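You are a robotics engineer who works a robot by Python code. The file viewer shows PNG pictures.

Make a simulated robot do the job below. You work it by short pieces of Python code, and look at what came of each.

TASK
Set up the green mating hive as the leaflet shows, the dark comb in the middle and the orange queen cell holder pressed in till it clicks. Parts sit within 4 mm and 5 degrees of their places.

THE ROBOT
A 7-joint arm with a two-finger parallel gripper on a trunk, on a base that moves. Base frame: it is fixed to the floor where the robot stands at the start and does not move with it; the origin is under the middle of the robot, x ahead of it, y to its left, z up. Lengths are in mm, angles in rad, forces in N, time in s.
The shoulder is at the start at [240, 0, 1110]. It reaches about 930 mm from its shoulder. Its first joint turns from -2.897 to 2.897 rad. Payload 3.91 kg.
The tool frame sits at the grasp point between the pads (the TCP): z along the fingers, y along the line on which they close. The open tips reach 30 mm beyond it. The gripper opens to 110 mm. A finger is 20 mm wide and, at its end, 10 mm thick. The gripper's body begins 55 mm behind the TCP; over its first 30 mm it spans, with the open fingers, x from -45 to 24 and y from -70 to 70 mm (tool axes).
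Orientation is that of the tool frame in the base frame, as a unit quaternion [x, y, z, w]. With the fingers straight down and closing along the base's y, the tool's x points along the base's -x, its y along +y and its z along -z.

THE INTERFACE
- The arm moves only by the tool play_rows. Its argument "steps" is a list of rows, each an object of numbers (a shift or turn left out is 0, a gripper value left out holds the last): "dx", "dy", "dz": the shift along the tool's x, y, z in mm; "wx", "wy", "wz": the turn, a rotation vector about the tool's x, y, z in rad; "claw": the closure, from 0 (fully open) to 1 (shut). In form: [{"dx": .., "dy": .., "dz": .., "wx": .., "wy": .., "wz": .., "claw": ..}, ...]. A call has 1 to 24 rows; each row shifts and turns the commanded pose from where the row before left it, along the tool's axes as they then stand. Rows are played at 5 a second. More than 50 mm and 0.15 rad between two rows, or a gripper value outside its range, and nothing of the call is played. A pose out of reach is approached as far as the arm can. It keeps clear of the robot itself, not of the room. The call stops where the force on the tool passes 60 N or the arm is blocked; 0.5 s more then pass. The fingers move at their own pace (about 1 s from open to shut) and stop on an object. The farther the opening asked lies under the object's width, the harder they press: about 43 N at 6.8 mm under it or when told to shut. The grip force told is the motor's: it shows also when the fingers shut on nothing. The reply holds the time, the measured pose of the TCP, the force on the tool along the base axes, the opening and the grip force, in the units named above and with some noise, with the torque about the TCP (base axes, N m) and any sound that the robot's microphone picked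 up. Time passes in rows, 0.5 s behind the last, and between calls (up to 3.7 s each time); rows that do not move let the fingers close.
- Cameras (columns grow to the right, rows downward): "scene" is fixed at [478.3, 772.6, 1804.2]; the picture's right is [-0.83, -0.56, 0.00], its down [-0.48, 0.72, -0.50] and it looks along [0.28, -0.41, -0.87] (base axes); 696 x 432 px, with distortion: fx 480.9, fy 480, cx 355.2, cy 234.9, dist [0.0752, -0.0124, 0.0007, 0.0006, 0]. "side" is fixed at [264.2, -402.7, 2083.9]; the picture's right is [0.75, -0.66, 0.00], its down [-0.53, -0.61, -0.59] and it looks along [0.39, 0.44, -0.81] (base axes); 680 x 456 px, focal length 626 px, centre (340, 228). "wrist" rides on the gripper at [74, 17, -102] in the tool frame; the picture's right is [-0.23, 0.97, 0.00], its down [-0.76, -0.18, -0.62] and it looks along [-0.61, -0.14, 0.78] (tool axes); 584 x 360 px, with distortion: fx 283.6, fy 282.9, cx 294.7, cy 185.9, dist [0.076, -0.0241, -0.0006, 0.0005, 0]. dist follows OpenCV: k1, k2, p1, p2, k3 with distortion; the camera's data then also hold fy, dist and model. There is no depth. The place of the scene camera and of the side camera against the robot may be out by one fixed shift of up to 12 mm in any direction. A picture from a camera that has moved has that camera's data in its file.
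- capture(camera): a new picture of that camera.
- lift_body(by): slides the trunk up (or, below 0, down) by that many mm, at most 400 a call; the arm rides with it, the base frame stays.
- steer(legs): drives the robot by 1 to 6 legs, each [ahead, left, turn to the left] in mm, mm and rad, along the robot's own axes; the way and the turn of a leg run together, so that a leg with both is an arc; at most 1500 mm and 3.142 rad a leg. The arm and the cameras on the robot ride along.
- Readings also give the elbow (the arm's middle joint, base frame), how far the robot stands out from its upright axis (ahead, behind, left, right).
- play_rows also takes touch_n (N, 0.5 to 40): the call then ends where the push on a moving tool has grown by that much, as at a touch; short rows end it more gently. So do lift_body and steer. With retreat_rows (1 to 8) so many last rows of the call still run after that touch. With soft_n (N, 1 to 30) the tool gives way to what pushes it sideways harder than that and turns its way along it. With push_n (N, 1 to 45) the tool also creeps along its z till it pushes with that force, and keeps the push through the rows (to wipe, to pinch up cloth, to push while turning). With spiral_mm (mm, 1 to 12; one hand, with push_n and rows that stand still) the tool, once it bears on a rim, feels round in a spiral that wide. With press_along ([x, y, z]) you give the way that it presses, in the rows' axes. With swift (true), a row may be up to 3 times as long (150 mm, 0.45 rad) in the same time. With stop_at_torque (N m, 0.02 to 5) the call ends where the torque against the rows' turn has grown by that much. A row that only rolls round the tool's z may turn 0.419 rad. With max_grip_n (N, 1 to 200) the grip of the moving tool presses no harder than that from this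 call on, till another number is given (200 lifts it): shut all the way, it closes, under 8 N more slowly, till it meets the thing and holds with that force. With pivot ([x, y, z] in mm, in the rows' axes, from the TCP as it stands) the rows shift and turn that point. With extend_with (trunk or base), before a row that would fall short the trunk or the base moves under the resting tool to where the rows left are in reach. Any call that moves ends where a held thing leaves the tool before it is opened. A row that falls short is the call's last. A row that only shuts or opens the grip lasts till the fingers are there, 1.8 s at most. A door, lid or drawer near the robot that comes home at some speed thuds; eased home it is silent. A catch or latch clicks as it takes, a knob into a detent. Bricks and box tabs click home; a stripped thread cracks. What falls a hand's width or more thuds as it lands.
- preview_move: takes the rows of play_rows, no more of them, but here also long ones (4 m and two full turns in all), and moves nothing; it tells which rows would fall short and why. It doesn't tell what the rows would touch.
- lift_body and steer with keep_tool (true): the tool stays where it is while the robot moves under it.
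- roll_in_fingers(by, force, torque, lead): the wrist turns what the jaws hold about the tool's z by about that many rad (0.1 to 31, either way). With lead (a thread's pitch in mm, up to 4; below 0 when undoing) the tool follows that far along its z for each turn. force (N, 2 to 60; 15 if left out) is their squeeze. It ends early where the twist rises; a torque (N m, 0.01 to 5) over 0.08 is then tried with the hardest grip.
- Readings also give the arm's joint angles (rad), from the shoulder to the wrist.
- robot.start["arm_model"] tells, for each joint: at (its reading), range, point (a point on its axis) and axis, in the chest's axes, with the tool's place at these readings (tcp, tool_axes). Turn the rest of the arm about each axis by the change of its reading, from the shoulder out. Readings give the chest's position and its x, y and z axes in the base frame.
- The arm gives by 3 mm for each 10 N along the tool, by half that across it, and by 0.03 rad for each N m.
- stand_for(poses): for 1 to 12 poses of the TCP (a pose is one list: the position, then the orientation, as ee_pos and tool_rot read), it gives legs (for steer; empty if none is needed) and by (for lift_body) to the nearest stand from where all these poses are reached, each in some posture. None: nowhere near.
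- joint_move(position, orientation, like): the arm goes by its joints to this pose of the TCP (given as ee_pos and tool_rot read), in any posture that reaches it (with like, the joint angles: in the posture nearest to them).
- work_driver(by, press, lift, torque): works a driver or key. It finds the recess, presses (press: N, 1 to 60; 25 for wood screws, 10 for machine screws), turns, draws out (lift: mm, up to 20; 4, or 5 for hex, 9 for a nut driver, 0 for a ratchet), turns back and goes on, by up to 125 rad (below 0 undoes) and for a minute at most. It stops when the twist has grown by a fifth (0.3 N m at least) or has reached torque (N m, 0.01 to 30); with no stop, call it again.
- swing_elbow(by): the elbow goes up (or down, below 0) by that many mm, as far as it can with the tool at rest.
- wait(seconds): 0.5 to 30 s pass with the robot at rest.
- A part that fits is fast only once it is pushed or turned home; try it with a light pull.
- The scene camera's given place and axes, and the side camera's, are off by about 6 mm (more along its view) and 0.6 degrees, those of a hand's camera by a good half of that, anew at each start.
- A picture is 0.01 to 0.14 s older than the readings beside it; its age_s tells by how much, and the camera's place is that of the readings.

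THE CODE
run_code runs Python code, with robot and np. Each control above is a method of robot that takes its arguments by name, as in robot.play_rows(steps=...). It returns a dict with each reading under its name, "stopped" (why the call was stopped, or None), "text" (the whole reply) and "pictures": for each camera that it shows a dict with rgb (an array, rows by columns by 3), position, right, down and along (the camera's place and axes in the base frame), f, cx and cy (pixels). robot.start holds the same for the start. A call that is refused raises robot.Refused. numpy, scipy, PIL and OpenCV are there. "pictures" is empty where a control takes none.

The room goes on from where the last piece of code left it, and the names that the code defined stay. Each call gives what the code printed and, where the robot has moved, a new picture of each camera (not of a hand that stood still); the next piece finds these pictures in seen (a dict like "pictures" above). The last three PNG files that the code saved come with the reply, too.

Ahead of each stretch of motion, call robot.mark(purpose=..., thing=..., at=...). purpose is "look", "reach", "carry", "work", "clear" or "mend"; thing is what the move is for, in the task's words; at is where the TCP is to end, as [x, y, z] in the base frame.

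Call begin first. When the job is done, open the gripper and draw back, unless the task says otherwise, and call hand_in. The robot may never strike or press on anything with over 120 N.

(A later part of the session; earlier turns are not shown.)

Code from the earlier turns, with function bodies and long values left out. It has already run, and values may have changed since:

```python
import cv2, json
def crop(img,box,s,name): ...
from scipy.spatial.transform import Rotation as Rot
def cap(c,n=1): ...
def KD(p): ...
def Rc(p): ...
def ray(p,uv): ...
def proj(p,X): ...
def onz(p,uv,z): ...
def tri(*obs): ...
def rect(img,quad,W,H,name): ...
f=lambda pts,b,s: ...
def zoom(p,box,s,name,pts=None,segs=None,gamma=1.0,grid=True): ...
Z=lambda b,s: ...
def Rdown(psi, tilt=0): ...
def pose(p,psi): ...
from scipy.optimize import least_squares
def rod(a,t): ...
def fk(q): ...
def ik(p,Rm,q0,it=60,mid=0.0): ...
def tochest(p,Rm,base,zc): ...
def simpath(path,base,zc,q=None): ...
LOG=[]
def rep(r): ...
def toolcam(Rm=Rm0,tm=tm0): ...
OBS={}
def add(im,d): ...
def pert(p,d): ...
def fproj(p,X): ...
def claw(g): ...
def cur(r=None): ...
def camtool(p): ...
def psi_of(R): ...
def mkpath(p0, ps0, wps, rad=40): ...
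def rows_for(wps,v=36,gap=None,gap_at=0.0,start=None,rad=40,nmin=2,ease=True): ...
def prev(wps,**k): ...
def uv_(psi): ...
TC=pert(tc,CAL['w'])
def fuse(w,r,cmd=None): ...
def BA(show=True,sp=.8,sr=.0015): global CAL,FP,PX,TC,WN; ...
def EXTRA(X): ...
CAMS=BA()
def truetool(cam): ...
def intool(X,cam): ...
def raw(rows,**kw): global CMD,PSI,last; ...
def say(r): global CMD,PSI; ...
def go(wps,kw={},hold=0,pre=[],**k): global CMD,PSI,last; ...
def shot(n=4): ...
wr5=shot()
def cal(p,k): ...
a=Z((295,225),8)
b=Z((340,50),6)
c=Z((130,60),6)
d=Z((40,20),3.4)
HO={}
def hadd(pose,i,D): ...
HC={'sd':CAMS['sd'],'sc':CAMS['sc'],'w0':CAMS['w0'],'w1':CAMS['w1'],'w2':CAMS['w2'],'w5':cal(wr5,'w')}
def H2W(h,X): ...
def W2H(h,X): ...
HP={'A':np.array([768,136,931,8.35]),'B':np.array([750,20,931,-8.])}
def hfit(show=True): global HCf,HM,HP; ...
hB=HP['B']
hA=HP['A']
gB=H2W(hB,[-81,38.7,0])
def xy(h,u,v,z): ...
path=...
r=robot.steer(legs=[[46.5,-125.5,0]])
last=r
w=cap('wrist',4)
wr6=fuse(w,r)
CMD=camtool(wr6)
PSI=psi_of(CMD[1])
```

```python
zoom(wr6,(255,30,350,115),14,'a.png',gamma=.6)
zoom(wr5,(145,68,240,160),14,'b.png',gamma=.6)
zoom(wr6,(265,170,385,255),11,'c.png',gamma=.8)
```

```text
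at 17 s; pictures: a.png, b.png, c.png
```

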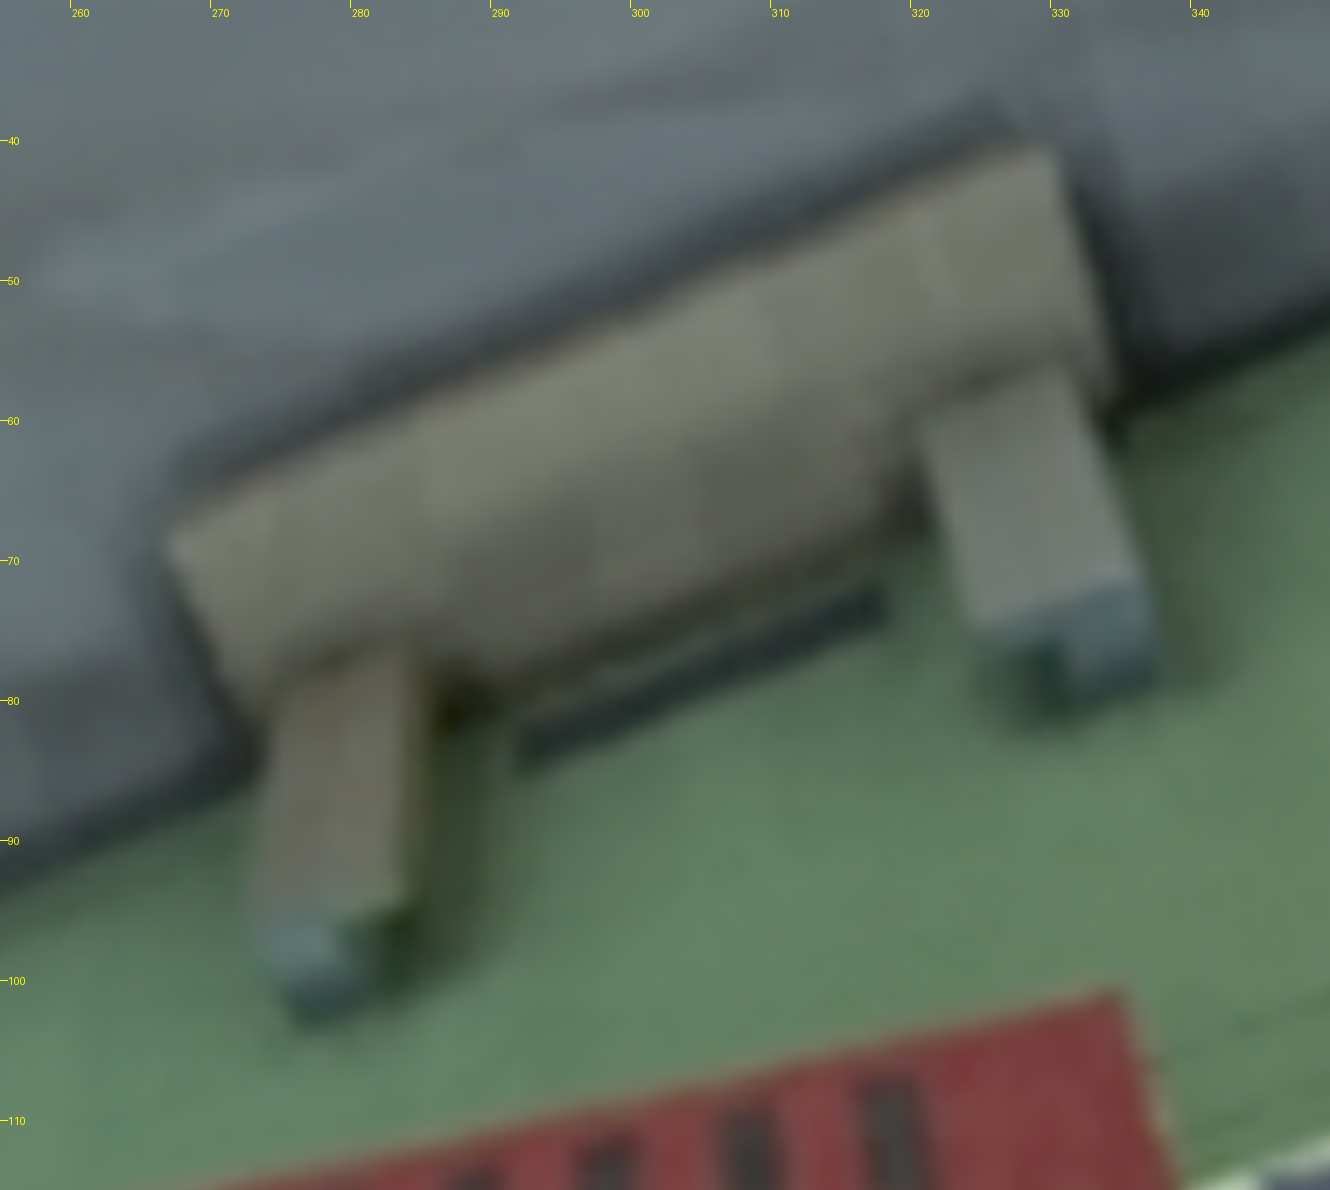

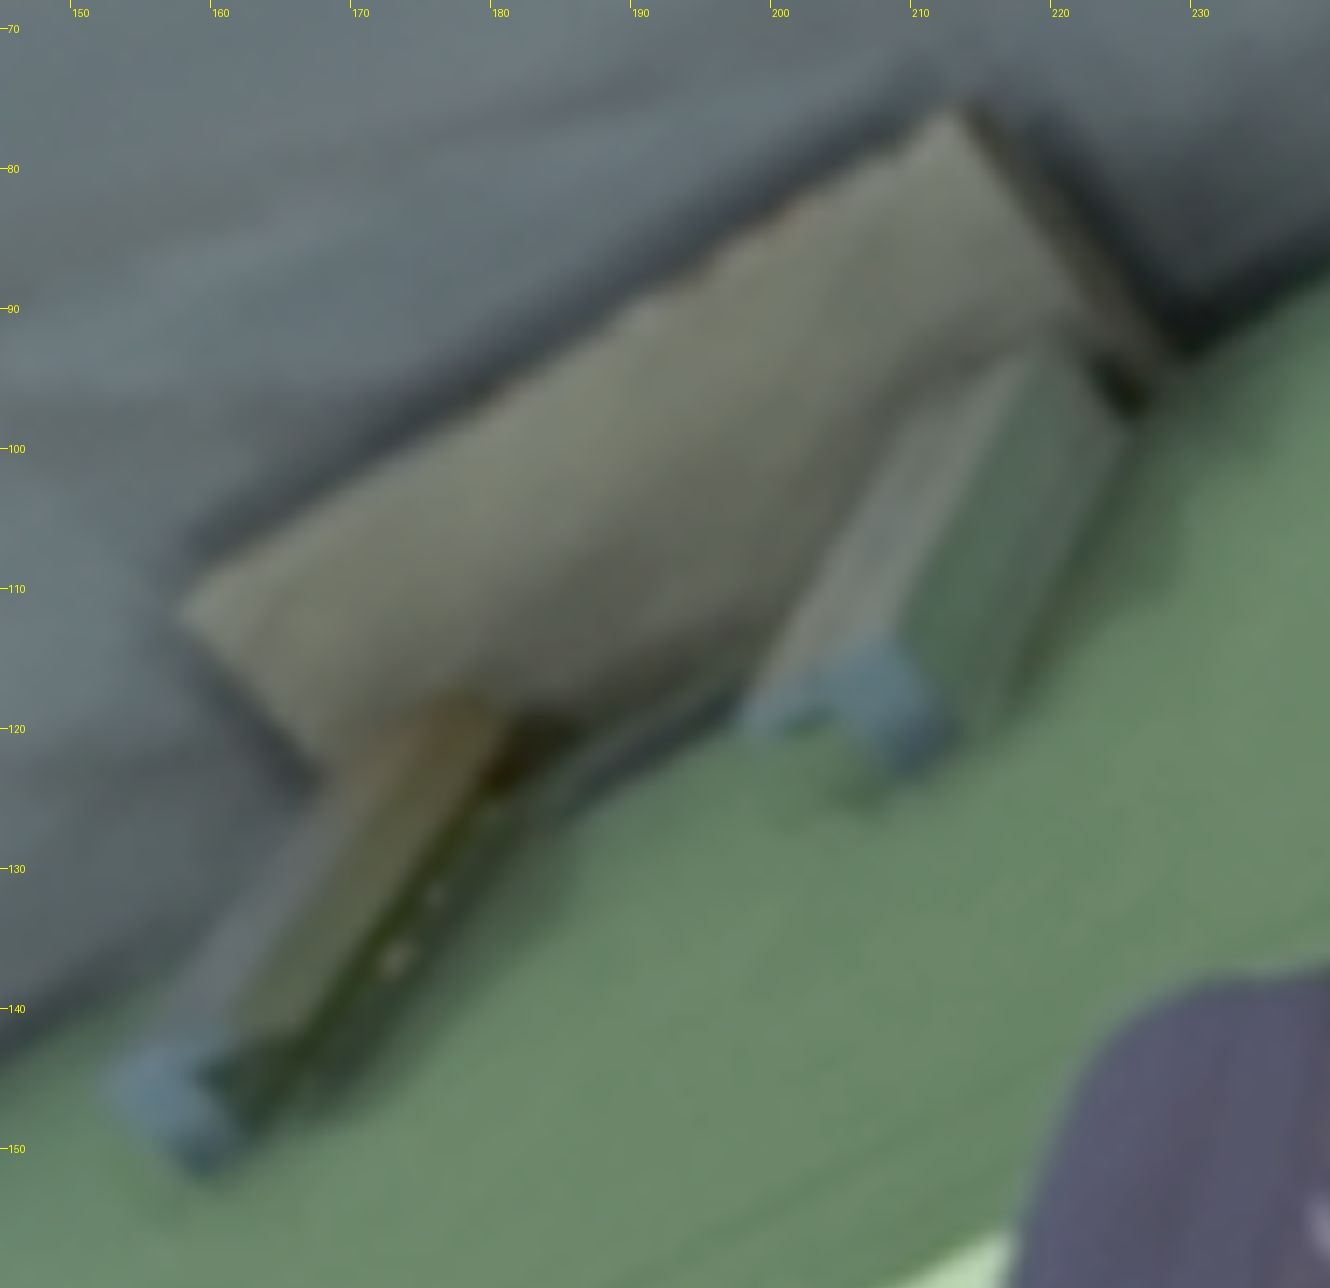

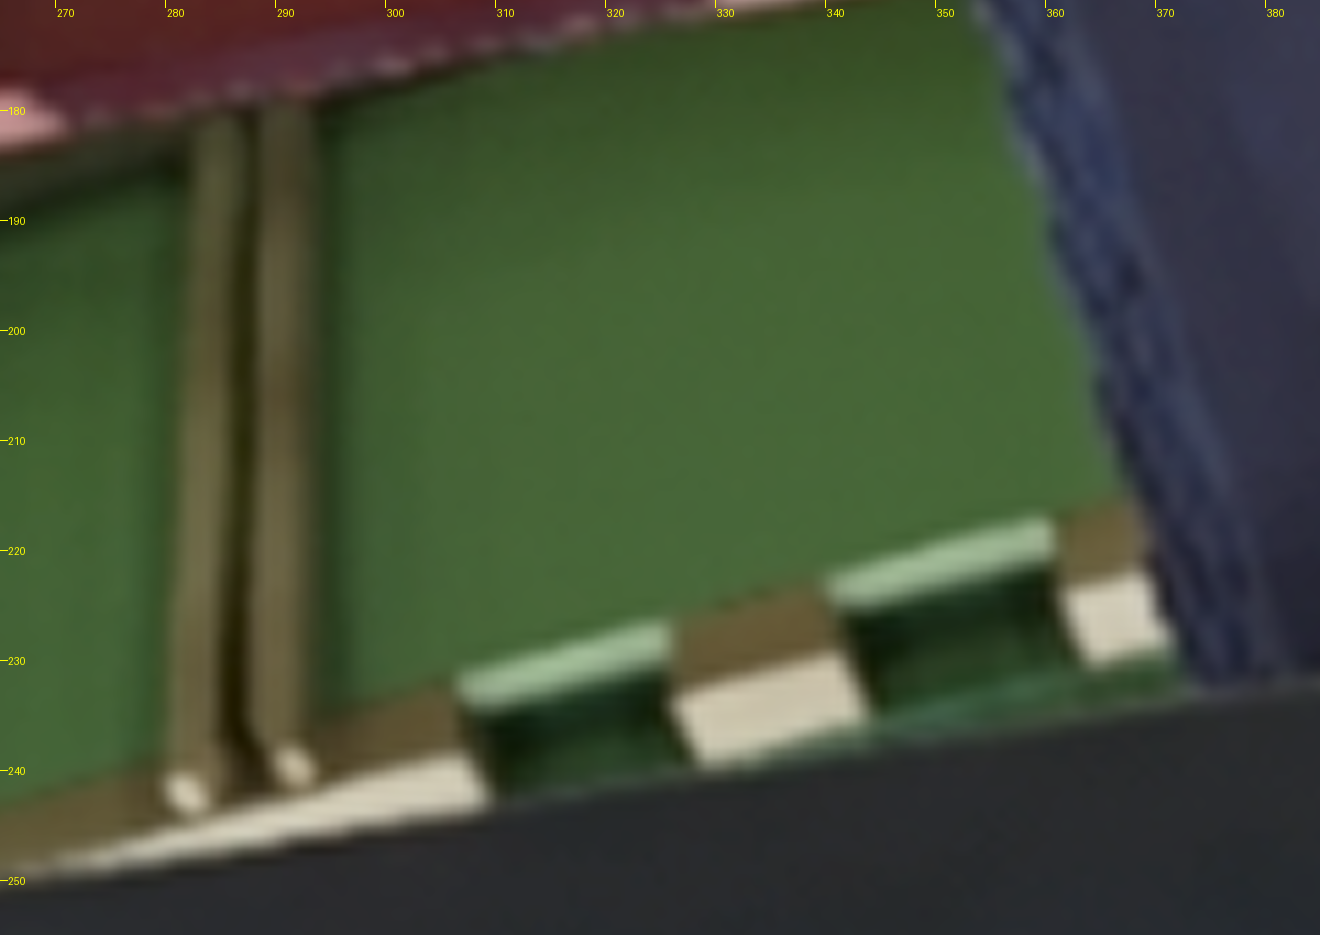

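```python
a=Z((255,30),14);b=Z((145,68),14);c=Z((265,170),11);d=Z((40,20),3.4)
HC['w6']=cal(wr6,'w')
hadd('B','w6',{'board_l':a(1047,135),'board_r':a(162,540),'gLof':a(1140,575),'gLif':a(968,632),'gLwi':a(1080,700),'gLwo':a(1165,675),'gLc':a(1060,640),'gRof':a(255,935),'gRwo':a(295,1035),'gRc':a(335,935),
 'groove1':c(293,767),'groove2':c(186,795),'blk2':c(770,708),'hive_near_left':d(1297,222),'hive_near_right':d(332,573),'hive_near_left_bot':d(1144,75),'hive_near_right_bot':d(487,349),'tri_top':d(594,402),'tri_l':d(688,310),'tri_r':d(557,361)})
hadd('B','w5',{'board_l':b(955,103),'board_r':b(172,612),'gLof':b(888,635),'gLif':b(732,722),'gLwi':b(902,778),'gLwo':b(965,738),'gLc':b(832,708),'gRof':b(100,1090),'gRwo':b(200,1185),'gRc':b(192,1078)})
hfit()
```

```text
{'A': array([767.12, 135.43, 930.36,   8.18]), 'B': array([792.26,  58.81, 930.36,  24.39])}
[[-0.2  0.   0.5 -0.2 -0.2 -0.2]
 [-0.3  0.1  0.  -0.2 -0.2  0.3]
 [-0.2 -0.1 -0.1 -0.   0.2 -0.1]
 [ 0.6 -0.5  1.6 -0.  -0.3  0.6]
 [ 2.2 -0.4 -0.5 -0.3 -0.8 -1. ]]
[(('A', 'w0', 'hive_near_right_bot'), [0.9, -1.2])]
blk1 [60.1 59.4 -5.3]; blk2 [59.9 21.1 -5.7]; board_l [ -93.5   75.4 -120.3]; board_r [ -92.8    5.3 -119.7]; gLc [-77.   65.9 -70. ]; gLif [-79.5  60.5 -69.7]; gLof [-79.   71.9 -69.9]; gLwi [-71.6  66.  -71.7]; gLwo [-72.   71.6 -70. ]; gRc [-76.7  14.  -71. ]; gRof [-79.    9.1 -70.1]; gRwo [-70.9   8.4 -71.3]; groove1 [ 52.1 -25.4  -7.8]; groove2 [ 52.2 -36.6  -8.2]; hive_far_left [ 70.6 120.7  -0. ]; hive_far_left_bot [  69.9  120.5 -127.8]; hive_far_right [  70.6 -120.8    0. ]; hive_near_left [-70.6 120.8  -0. ]; hive_near_left_bot [ -71.5  119.9 -126. ]; hive_near_right [ -70.6 -120.7   -0. ]; hive_near_right_bot [ -70.5 -120.6 -129.8]; nblk1 [-59.1  58.7  -6.7]; nblk2 [-58.3  20.1  -7.4]; ngroove1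 [-50.7 -25.6  -8.9]; ngroove2 [-51.2 -36.4  -8.4]; tri_l [-71.1 -31.2 -88.6]; tri_r [-71.2 -78.9 -88.7]; tri_top [-70.9 -55.  -46.1];
at 17 s; pictures: none, as the robot has not moved
```

```python
CMD=truetool(HCf['w6']);PSI=psi_of(CMD[1]);hB=HP['B'];print(CMD[0],W2H(hB,CMD[0]),PSI)
wps=[(xy(hB,-90,40,995),24.4,25),(xy(hB,-84,40,950),24.4)]
prev(wps,v=22)
robot.mark(purpose='carry',thing='red entrance slide',at=xy(hB,-81,40,893).round(1).tolist())
go(wps,v=22)
wr7=shot()
zoom(wr7,(215,60,375,195),8,'a.png',gamma=.6)
```

```text
[ 685.3   53.3 1030.7] [-99.7  39.2 100.4] 15.801343360834913
6 every row is in reach
6 rows stopped: None | aim [699.2  60.6 950. ] 24.4 | ee [699.8  58.9 950. ] rot err [-6.3  0.7  3.5]
  F [-0.9, 0.7, 0.2] T [-0.03, -0.02, -0.01] gap 49.1 15.5 q [1.806, 1.585, -1.419, 2.491, -1.447, 1.656, -2.882] t 18.5
at 18 s; pictures: scene, wrist, side, a.png
```

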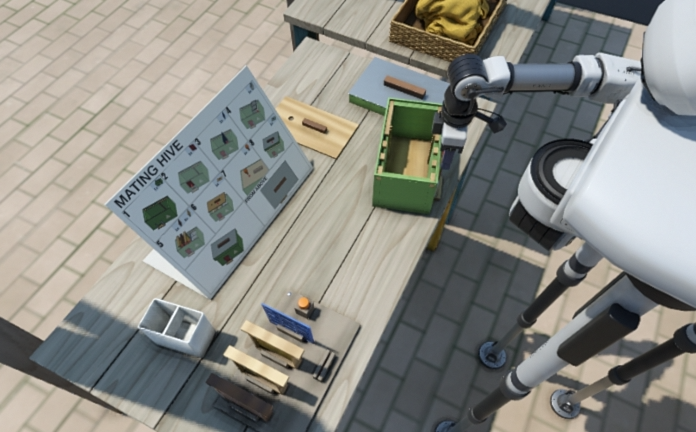

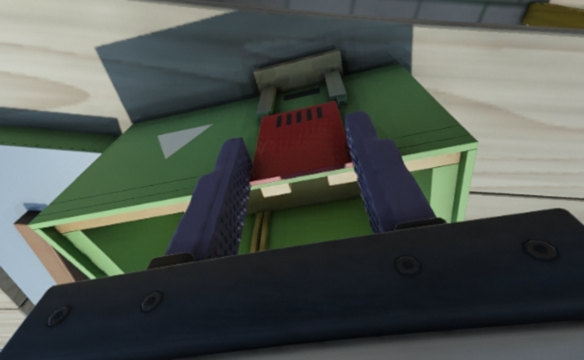

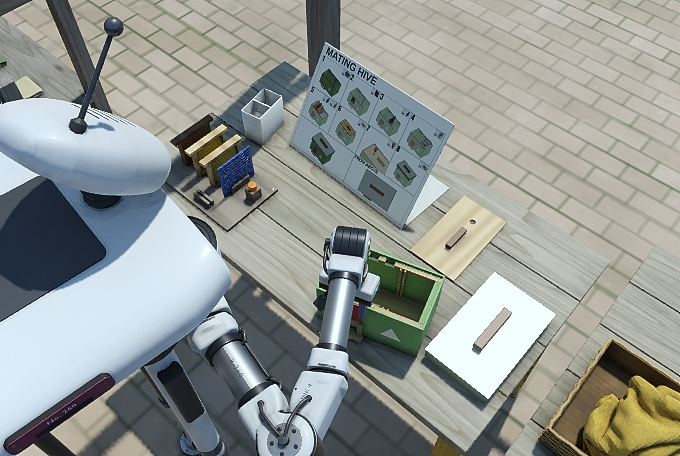

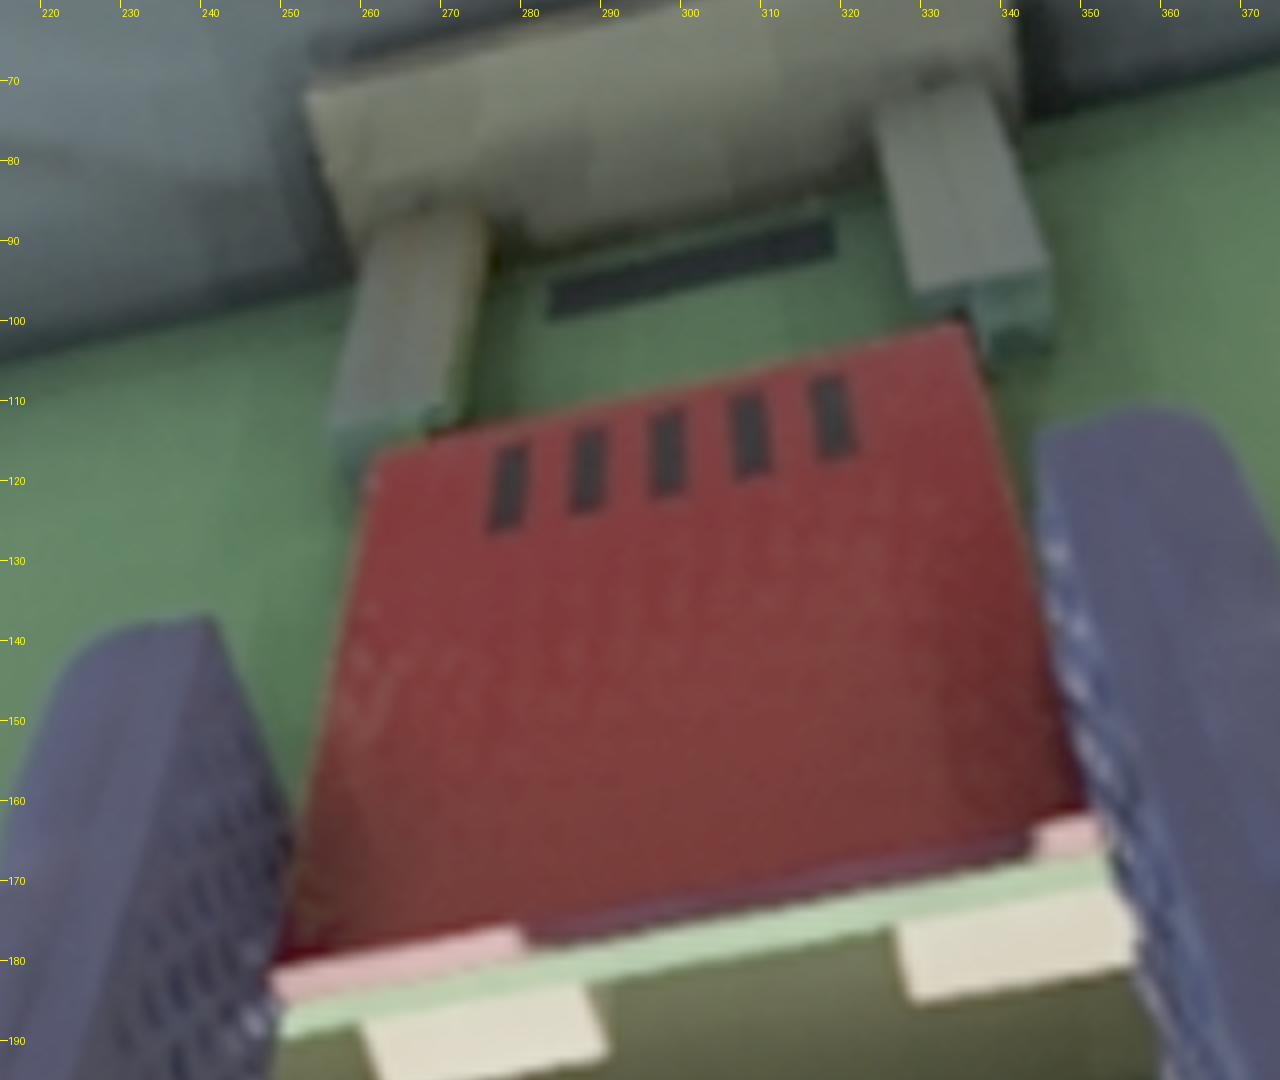

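```python
a=Z((215,60),8)
zoom(wr7,(0,30,500,260),2.8,'a.png',gamma=.7)
HC['w7']=cal(wr7,'w')
def corner(p,uv0,w=3):
    g=cv2.cvtColor(p['rgb'],cv2.COLOR_RGB2GRAY).astype(np.float32)
    return tuple(cv2.cornerSubPix(g,np.float32([[uv0]]),(w,w),(-1,-1),(3,50,.001))[0,0])
for k in ['hive_near_left','hive_near_right','tri_top','tri_l','tri_r','hive_near_left_bot','hive_near_right_bot','board_l']:
    uv=fproj(HC['w7'],H2W(HP['B'],HM[k]))[0];print(k,uv,np.round(corner(wr7,uv),1))
```

```text
hive_near_left [478.5 140.4] [477.6 141.2]
hive_near_right [ 26.1 223.6] [ 27.5 224.3]
tri_top [164.9 158. ] [165.2 158.5]
tri_l [212.6 122.7] [212.1 123.4]
tri_r [156.3 134.3] [157.3 135.2]
hive_near_left_bot [398.9  61.6] [398.9  61.6]
hive_near_right_bot [132.  122.4] [131.9 123.6]
board_l [340.5  48.4] [339.7  50.5]
at 18 s; pictures: a.png
```

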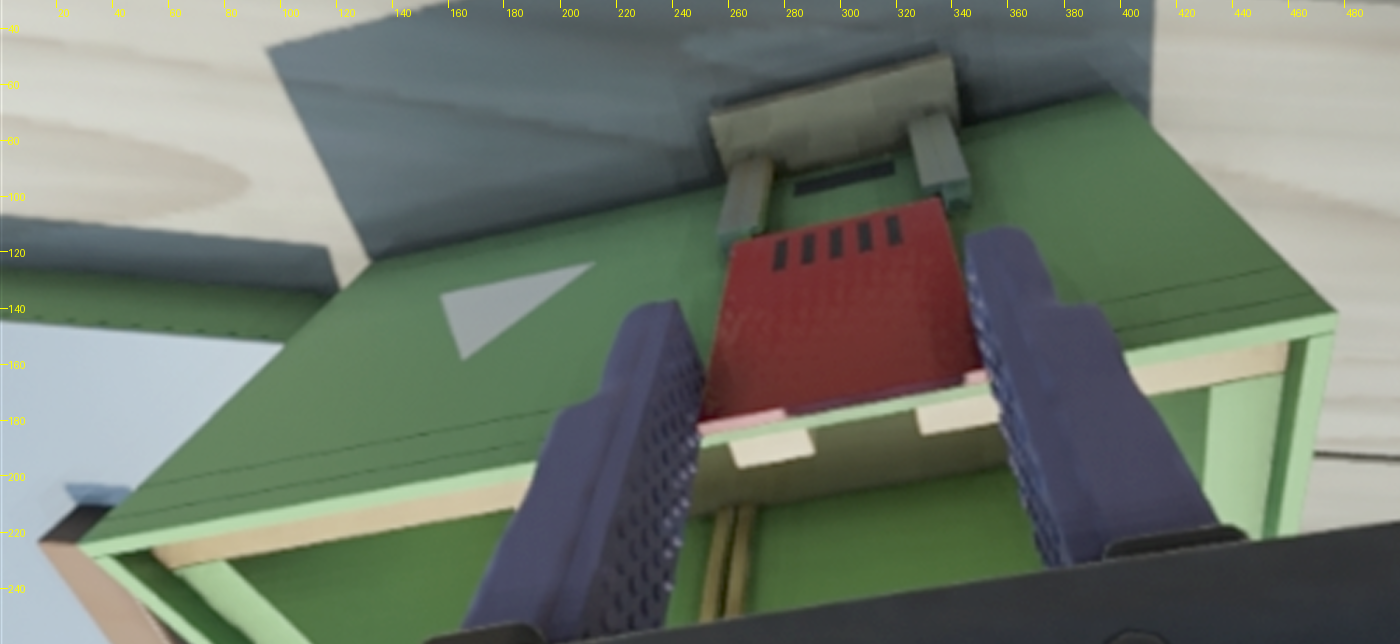

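```python
d=Z((0,30),2.8)
hadd('B','w7',{'hive_near_left':(477.6,141.0),'hive_near_right':(27.5,224.3),'tri_top':(165.2,158.7),'tri_l':(212.6,123.2),'tri_r':(157.1,135.1),'hive_near_right_bot':(132,123.4),'hive_near_left_bot':(398,62),'board_l':(339.8,49.3),'board_r':a(302,90),'gLof':a(1048,263),'gLif':a(915,291),'gLwi':a(990,364),'gLwo':a(1056,347),'gLc':a(970,306),'gRof':a(328,428)})
hfit(False);hB=HP['B'];print(hB,{k:HM[k].round(1).tolist() for k in HM if k[0]=='g' or k[:3]=='tri'})
t,R=truetool(HCf['w7']);print('tool in hive',W2H(hB,t),psi_of(R)-hB[3],R.apply([0,0,1])*1e3)
# slide corners in tool frame from width 50
def bywidth(uvl,uvr,wd):
    o,d1=ray(TC,uvl);o,d2=ray(TC,uvr)
    for z in np.arange(-20,160,.02):
        A=o+d1*(z-o[2])/d1[2];B=o+d2*(z-o[2])/d2[2]
        if np.linalg.norm(A-B)>=wd:return A,B
for wd in(50,50.5):
  for nm,l,r_ in(('bottom front',a(962,321),a(373,456)),('top front',a(1098,812),a(270,970))):
    A,B=bywidth(l,r_,wd);print(nm,A,B,'hive',W2H(hB,t+R.apply(A)),W2H(hB,t+R.apply(B)))
print('finger far corners',[W2H(hB,t+R.apply([-10,s*26,29])) for s in(1,-1)])
```

```text
[792.3  58.9 930.4  24.4] {'gLc': [-76.6, 65.2, -71.3], 'gLif': [-79.5, 60.5, -69.6], 'gLof': [-78.9, 71.7, -70.3], 'gLwi': [-71.4, 65.9, -71.2], 'gLwo': [-71.9, 71.5, -70.0], 'gRc': [-76.7, 13.9, -71.0], 'gRof': [-78.9, 8.9, -70.2], 'gRwo': [-70.9, 8.3, -71.4], 'groove1': [52.0, -25.5, -7.9], 'groove2': [52.2, -36.7, -8.2], 'tri_l': [-71.2, -31.3, -88.6], 'tri_r': [-71.1, -78.7, -88.7], 'tri_top': [-70.9, -55.1, -46.1]}
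tool in hive [-83.8  39.1  19.9] 0.138604010918705 [   -0.1    -6.1 -1000. ]
bottom front [-5.1 25.1 82.3] [ -5.2 -24.9  82.3] hive [-79.   63.7 -62.6] [-78.8  13.7 -62.3]
top front [-5.9 24.9 11.7] [ -5.8 -25.1  11.7] hive [-78.   63.9   8. ] [-78.   13.9   8.3]
bottom front [-5.8 25.2 84.1] [ -5.9 -25.3  84.1] hive [-78.3  63.8 -64.4] [-78.1  13.3 -64.1]
top front [-6.7 25.  12.8] [ -6.6 -25.6  12.8] hive [-77.2  64.    6.9] [-77.2  13.5   7.2]
finger far corners [array([-74. ,  64.9,  -9.3]), array([-73.8,  12.9,  -9. ])]
at 18 s; pictures: none, as the robot has not moved
```

```python
def chain(segs,start=None):
    # segs: list of (pos,psi,step mm per row): straight pieces at even speed
    global PSI
    st=start or CMD;rows=[];ps_keep=PSI
    for p,ps,vv in segs:
        r,st,PSI=rows_for([(p,ps)],v=vv,start=st,ease=False,nmin=1);rows+=r
    ps=PSI;PSI=ps_keep
    return rows,st,ps
def run(segs,hold=0,pre=[],**kw):
    global CMD,PSI,last
    rows,end,ps=chain(segs);rows=pre+rows+[{'dx':0.0}]*hold
    assert len(rows)<=24,len(rows)
    r=robot.play_rows(steps=rows,**kw);last=r;LOG.append(r);CMD=end;PSI=ps;print(len(rows),'rows',end=' ');say(r);return r
CMD=truetool(HCf['w7']);PSI=psi_of(CMD[1])
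T_=lambda z:xy(hB,-80.8,39.9,z)
run([(T_(947),24.4,2.5),(T_(939),24.4,2),(T_(899),24.4,5),(T_(892),24.4,1.8)],touch_n=4)
wr8=shot()
zoom(wr8,(195,40,395,215),6.5,'a.png',gamma=.6)
```

```text
18 rows stopped: stopped in row 10: the force on the tool changed by as much as was asked; the commanded pose now lies on the row's line, as far along as the tool got | aim [702.2  61.8 892. ] 24.4 | ee [701.   61.2 929.6] rot err [ 4.8 -3.1  3.5]
  F [-0.6, -0.1, 1.0] T [-0.02, -0.03, -0.01] gap 49.1 15.1 q [1.803, 1.559, -1.48, 2.492, -1.504, 1.63, -2.882] t 20.9
  > stopped in row 10: the force on the tool changed by as much as was asked; the commanded pose now lies on the row's line, as far along as the tool got
at 21 s; pictures: scene, wrist, side, a.png
```

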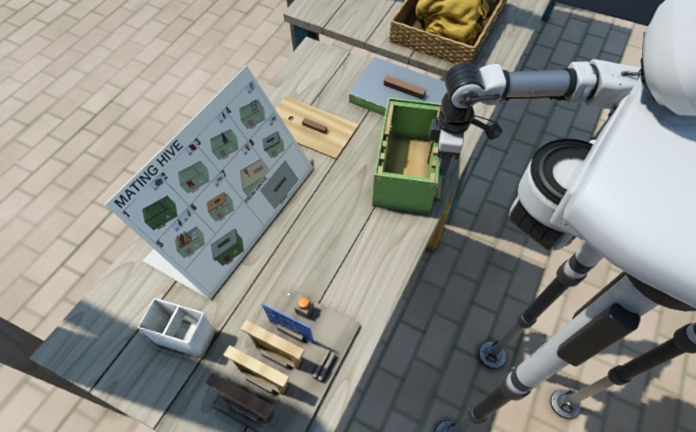

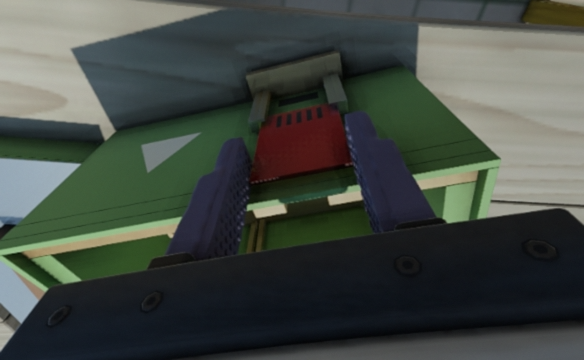

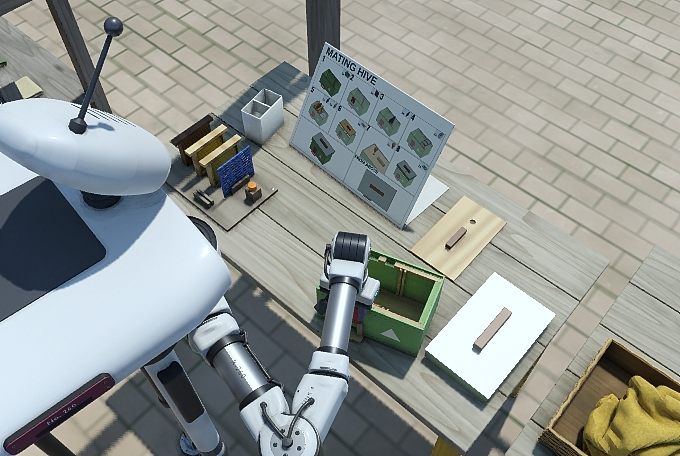

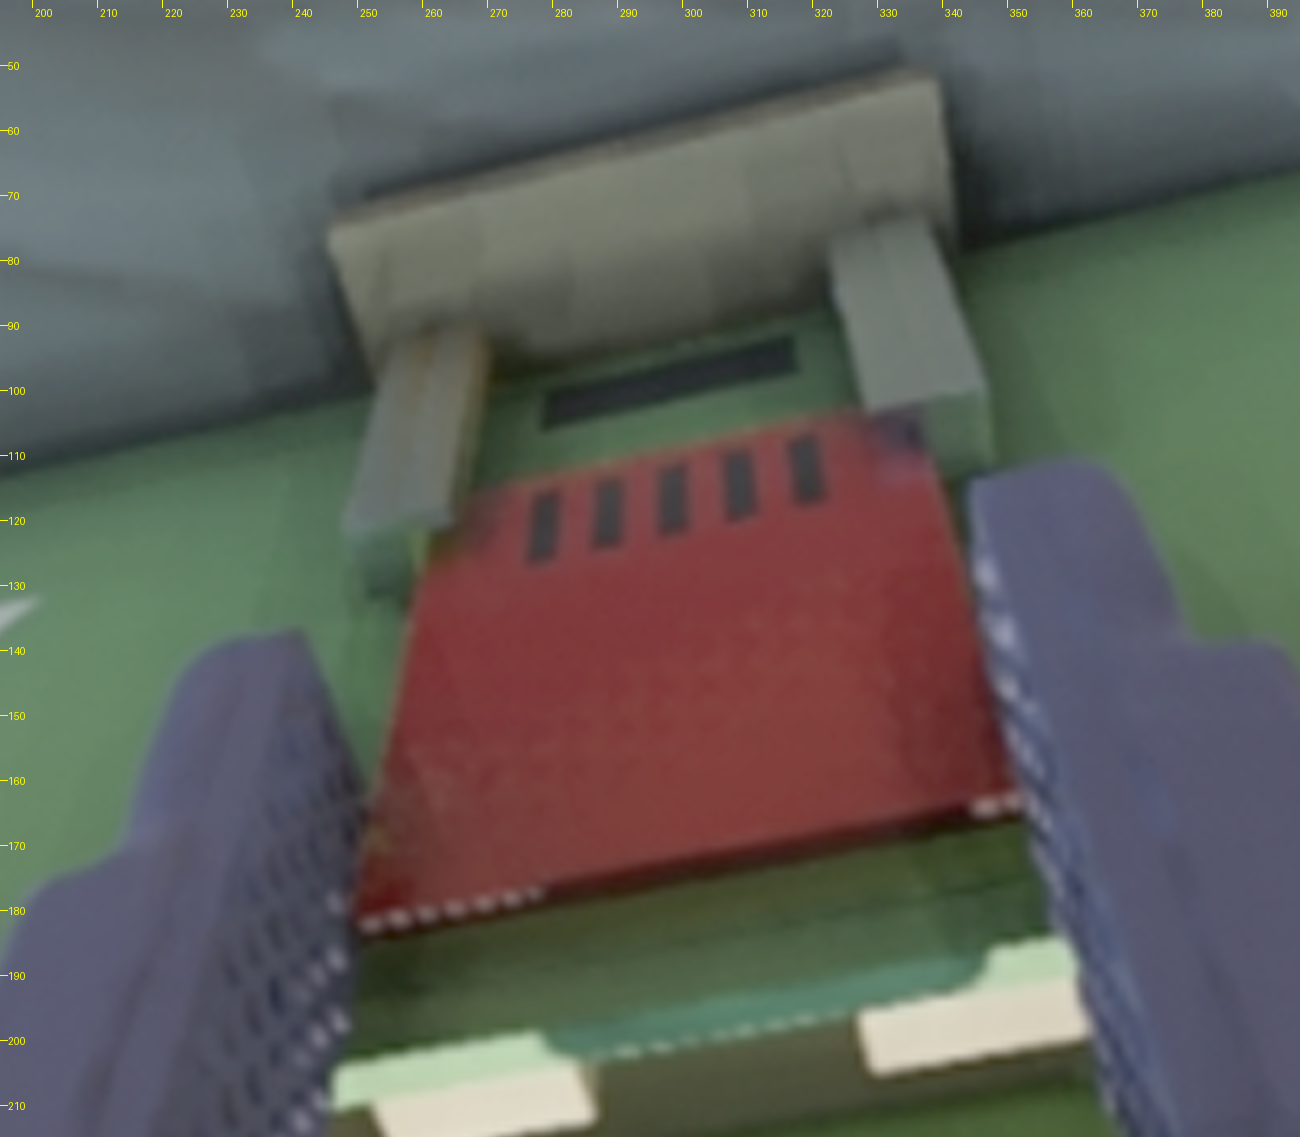

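```python
a=Z((195,40),6.5)
def pnp(w,obs,h,sp=1.5,sr=.003):
    c0=cal(w,'w');ks=list(obs);X=H2W(h,np.array([HM[k] for k in ks]));U=np.array([obs[k] for k in ks]);sg=np.array([sp]*3+[sr]*3)
    s=least_squares(lambda x:np.r_[(fproj(pert(c0,x*sg),X)-U).ravel()/.5,x],np.zeros(6),loss='soft_l1',f_scale=2)
    c=pert(c0,s.x*sg);print('pnp',s.x*sg*[1,1,1,1e3,1e3,1e3],'rms %.2f'%np.sqrt(((fproj(c,X)-U)**2).mean()));return c
obs={'board_l':a(936,78),'board_r':a(326,234),'gLof':a(986,385),'gLif':a(863,401),'gRof':a(342,524),'gRwo':a(368,600)}
for k in ['hive_near_left','tri_top','tri_l','tri_r']:
    uv=fproj(cal(wr8,'w'),H2W(hB,HM[k]))[0];obs[k]=corner(wr8,uv,4);print(k,uv,obs[k])
c8=pnp(wr8,obs,hB);t,R=truetool(c8);print(W2H(hB,t),psi_of(R)-hB[3],Rot.from_euler('z',-hB[3],degrees=True).apply(R.apply([0,0,1]))*1e3)
print([W2H(hB,t+R.apply([-5.5,s*25,83])) for s in(1,-1)])
```

```text
hive_near_left [499.8 160.3] (np.float32(500.36322), np.float32(158.3835))
tri_top [147.8 173.7] (np.float32(147.37634), np.float32(172.48055))
tri_l [201.6 132.6] (np.float32(200.73962), np.float32(131.92291))
tri_r [140.8 145.3] (np.float32(140.87), np.float32(144.54004))
pnp [ 0.3  1.1  0.4 -2.   0.9 -0.6] rms 0.61
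[-80.3  40.3  -0.2] 0.12869168168688816 [    3.1     2.8 -1000. ]
[array([-74.6,  65.5, -83.1]), array([-74.5,  15.5, -83.2])]
at 21 s; pictures: none, as the robot has not moved
```

```python
CMD=(t,R);PSI=psi_of(R)
T_=lambda z:xy(hB,-80.8,39.6,z)
run([(T_(925),24.4,3),(T_(898),24.4,4.6),(T_(891),24.4,1.5)],touch_n=6)
wr9=shot()
zoom(wr9,(195,40,395,215),6.5,'a.png',gamma=.6)
```

```text
13 rows stopped: stopped in row 3: the force on the tool changed by as much as was asked; the commanded pose now lies on the row's line, as far along as the tool got | aim [702.3  61.5 891. ] 24.4 | ee [701.   61.3 929.5] rot err [ 3.2 -5.4  3.5]
  F [-0.3, -0.2, 0.8] T [0.03, 0.02, 0.03] gap 49.1 15.6 q [1.803, 1.56, -1.48, 2.492, -1.506, 1.628, -2.88] t 21.9
  > stopped in row 3: the force on the tool changed by as much as was asked; the commanded pose now lies on the row's line, as far along as the tool got
at 22 s; pictures: scene, wrist, side, a.png
```

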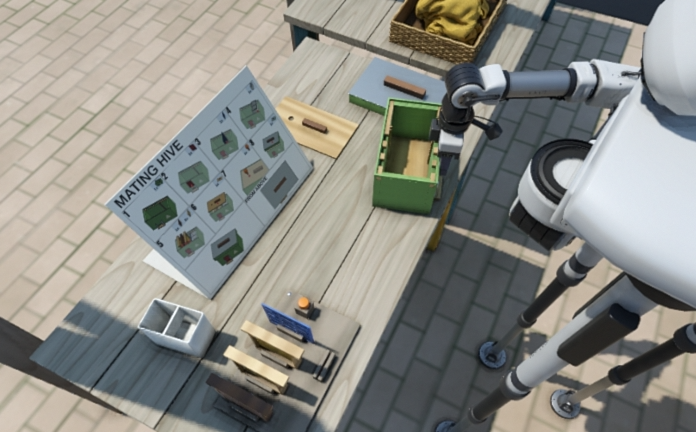

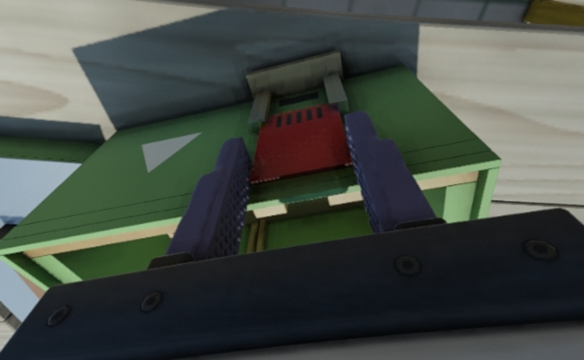

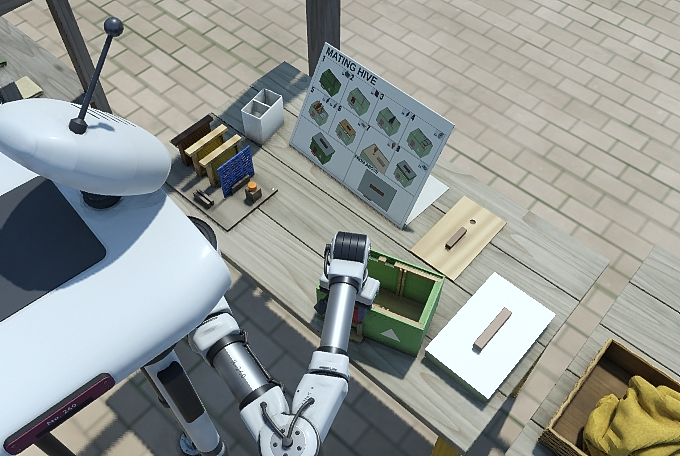

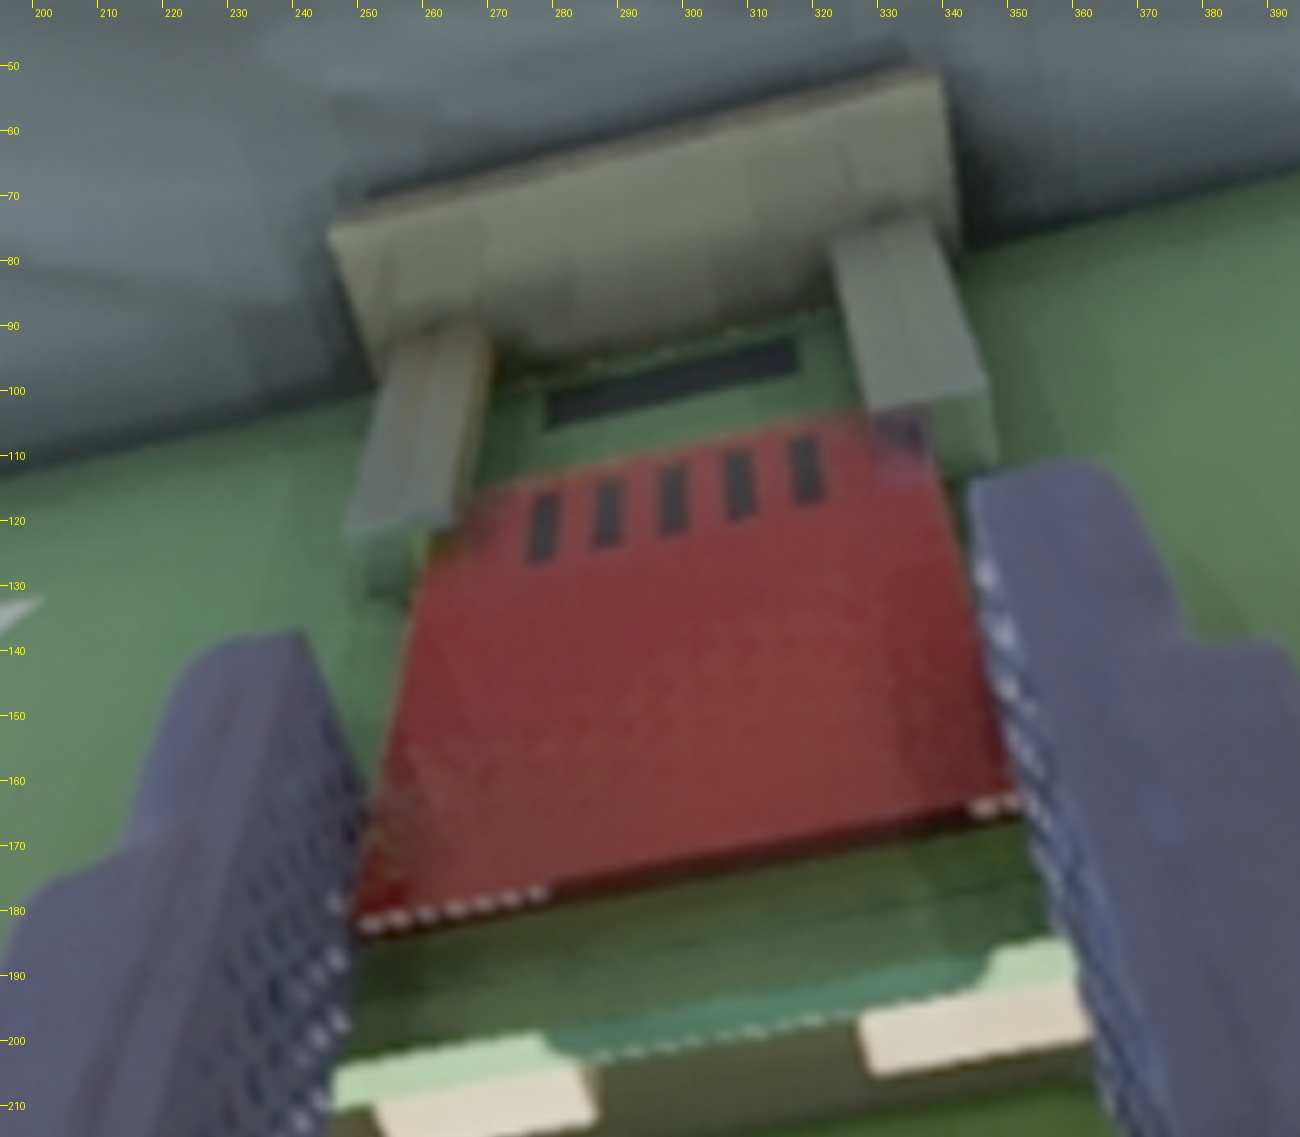

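```python
CMD=(t,R);PSI=psi_of(R)
th=0.026
rows=[{'dx':1.1,'dy':-0.4,'dz':-0.4,'wy':-th/2}]*2+[{'dx':th*s,'dz':s} for s in [2,2,3,4.5,4.5,4.5,4.5,4,3,2,1.5,1.5,1.5,1.5,1]]
raw(rows,touch_n=6)
wr9=shot()
zoom(wr9,(195,40,395,215),6.5,'a.png',gamma=.6)
```

```text
stopped: stopped in row 12: the force on the tool changed by as much as was asked; the commanded pose now lies on the row's line, as far along as the tool got | aim [700.9  60.9 890. ] 24.5 | ee [702.   58.5 899.7] rot err [ 2.3  4.4 -2.8]
  F [2.2, 2.4, -0.6] T [0.09, -0.06, 0.12] gap 49.1 15.4 q [1.831, 1.522, -1.573, 2.499, -1.602, 1.583, -2.899] t 24.9
  > stopped in row 12: the force on the tool changed by as much as was asked; the commanded pose now lies on the row's line, as far along as the tool got
at 25 s; pictures: scene, wrist, side, a.png
```

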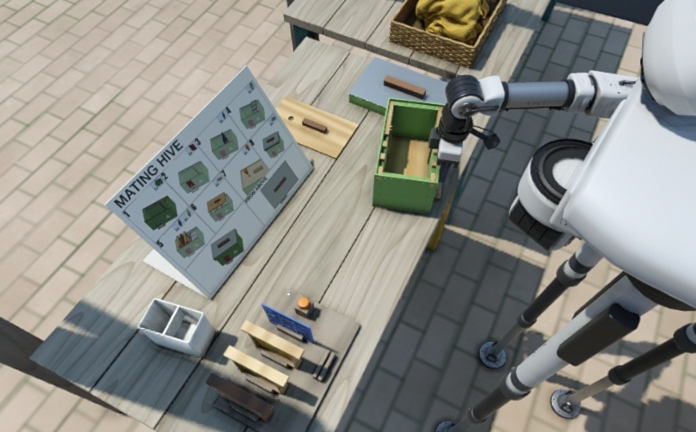

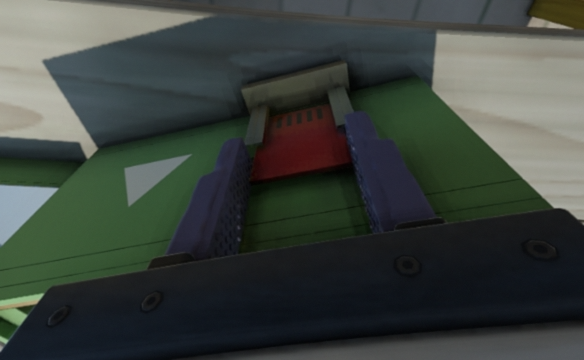

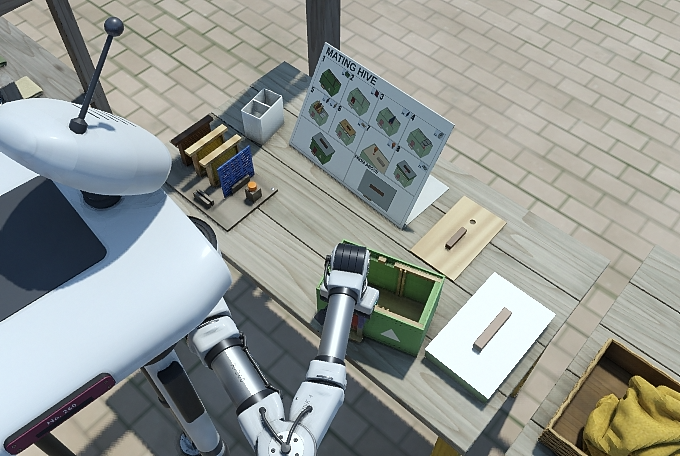

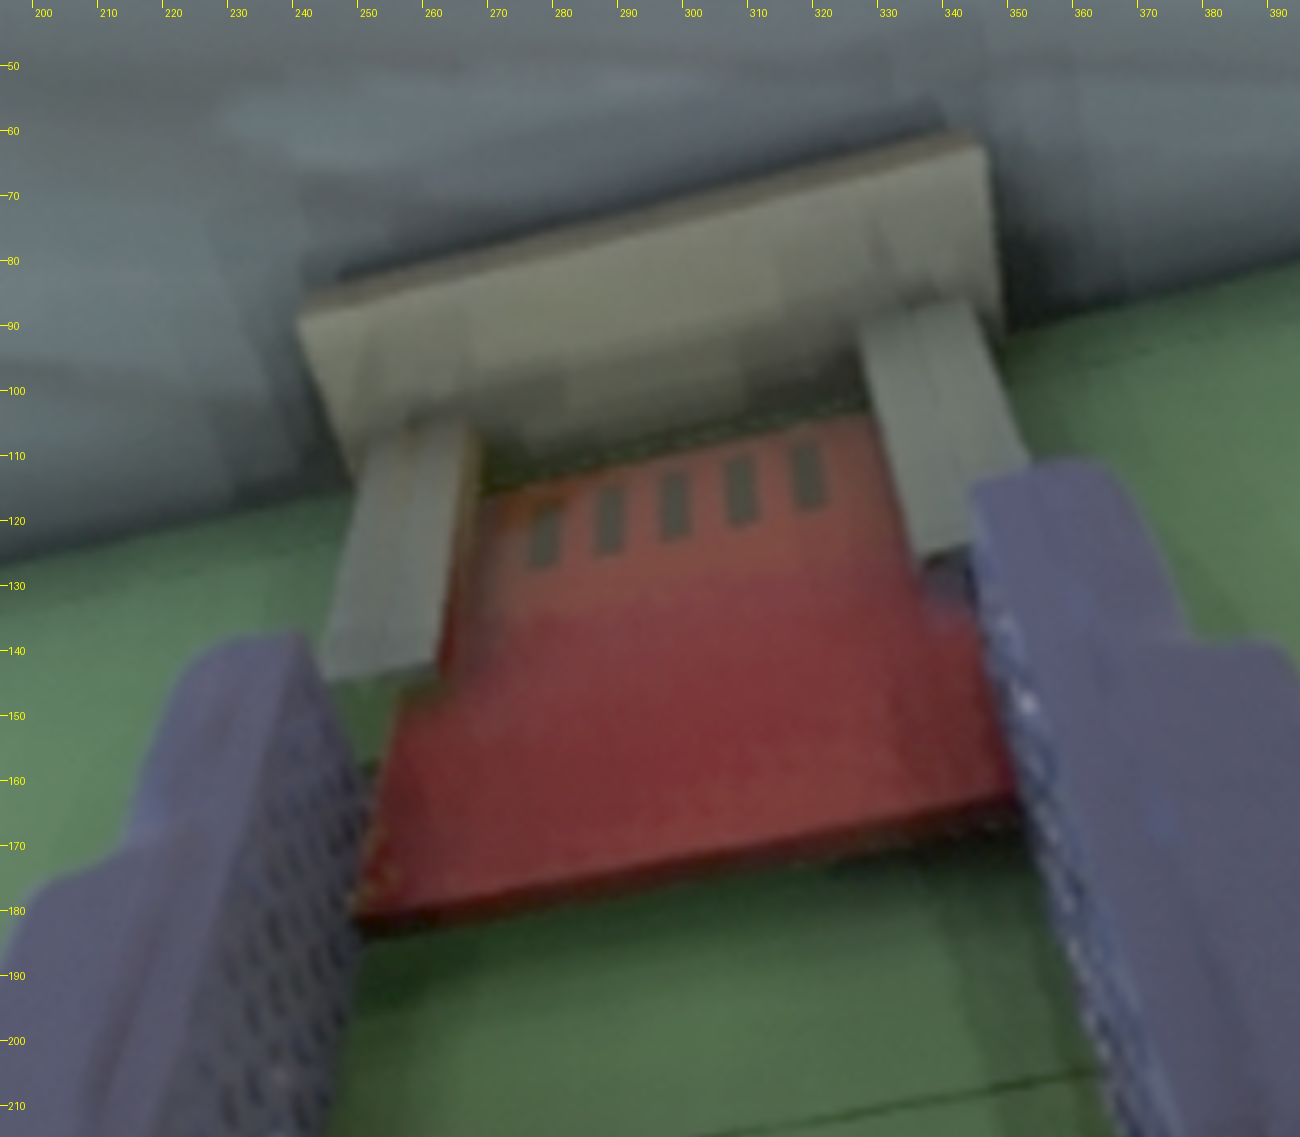

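```python
rows=[{'dx':-0.5,'dy':0.3,'dz':1.0}]+[{'dx':th*s,'dz':s} for s in [1.5,1.5,1.5,1,1,1,1,1]]
raw(rows,touch_n=8)
wr9=shot()
zoom(wr9,(195,40,395,215),6.5,'a.png',gamma=.6)
```

```text
stopped: None | aim [702.3  59.1 889.2] 24.4 | ee [701.8  58.4 892.7] rot err [-4.3  1.1 -0. ]
  F [0.3, 0.7, 5.7] T [0.09, -0.01, 0.14] gap 49.1 15.4 q [1.829, 1.515, -1.6, 2.498, -1.628, 1.574, -2.901] t 27.0
at 27 s; pictures: scene, wrist, side, a.png
```

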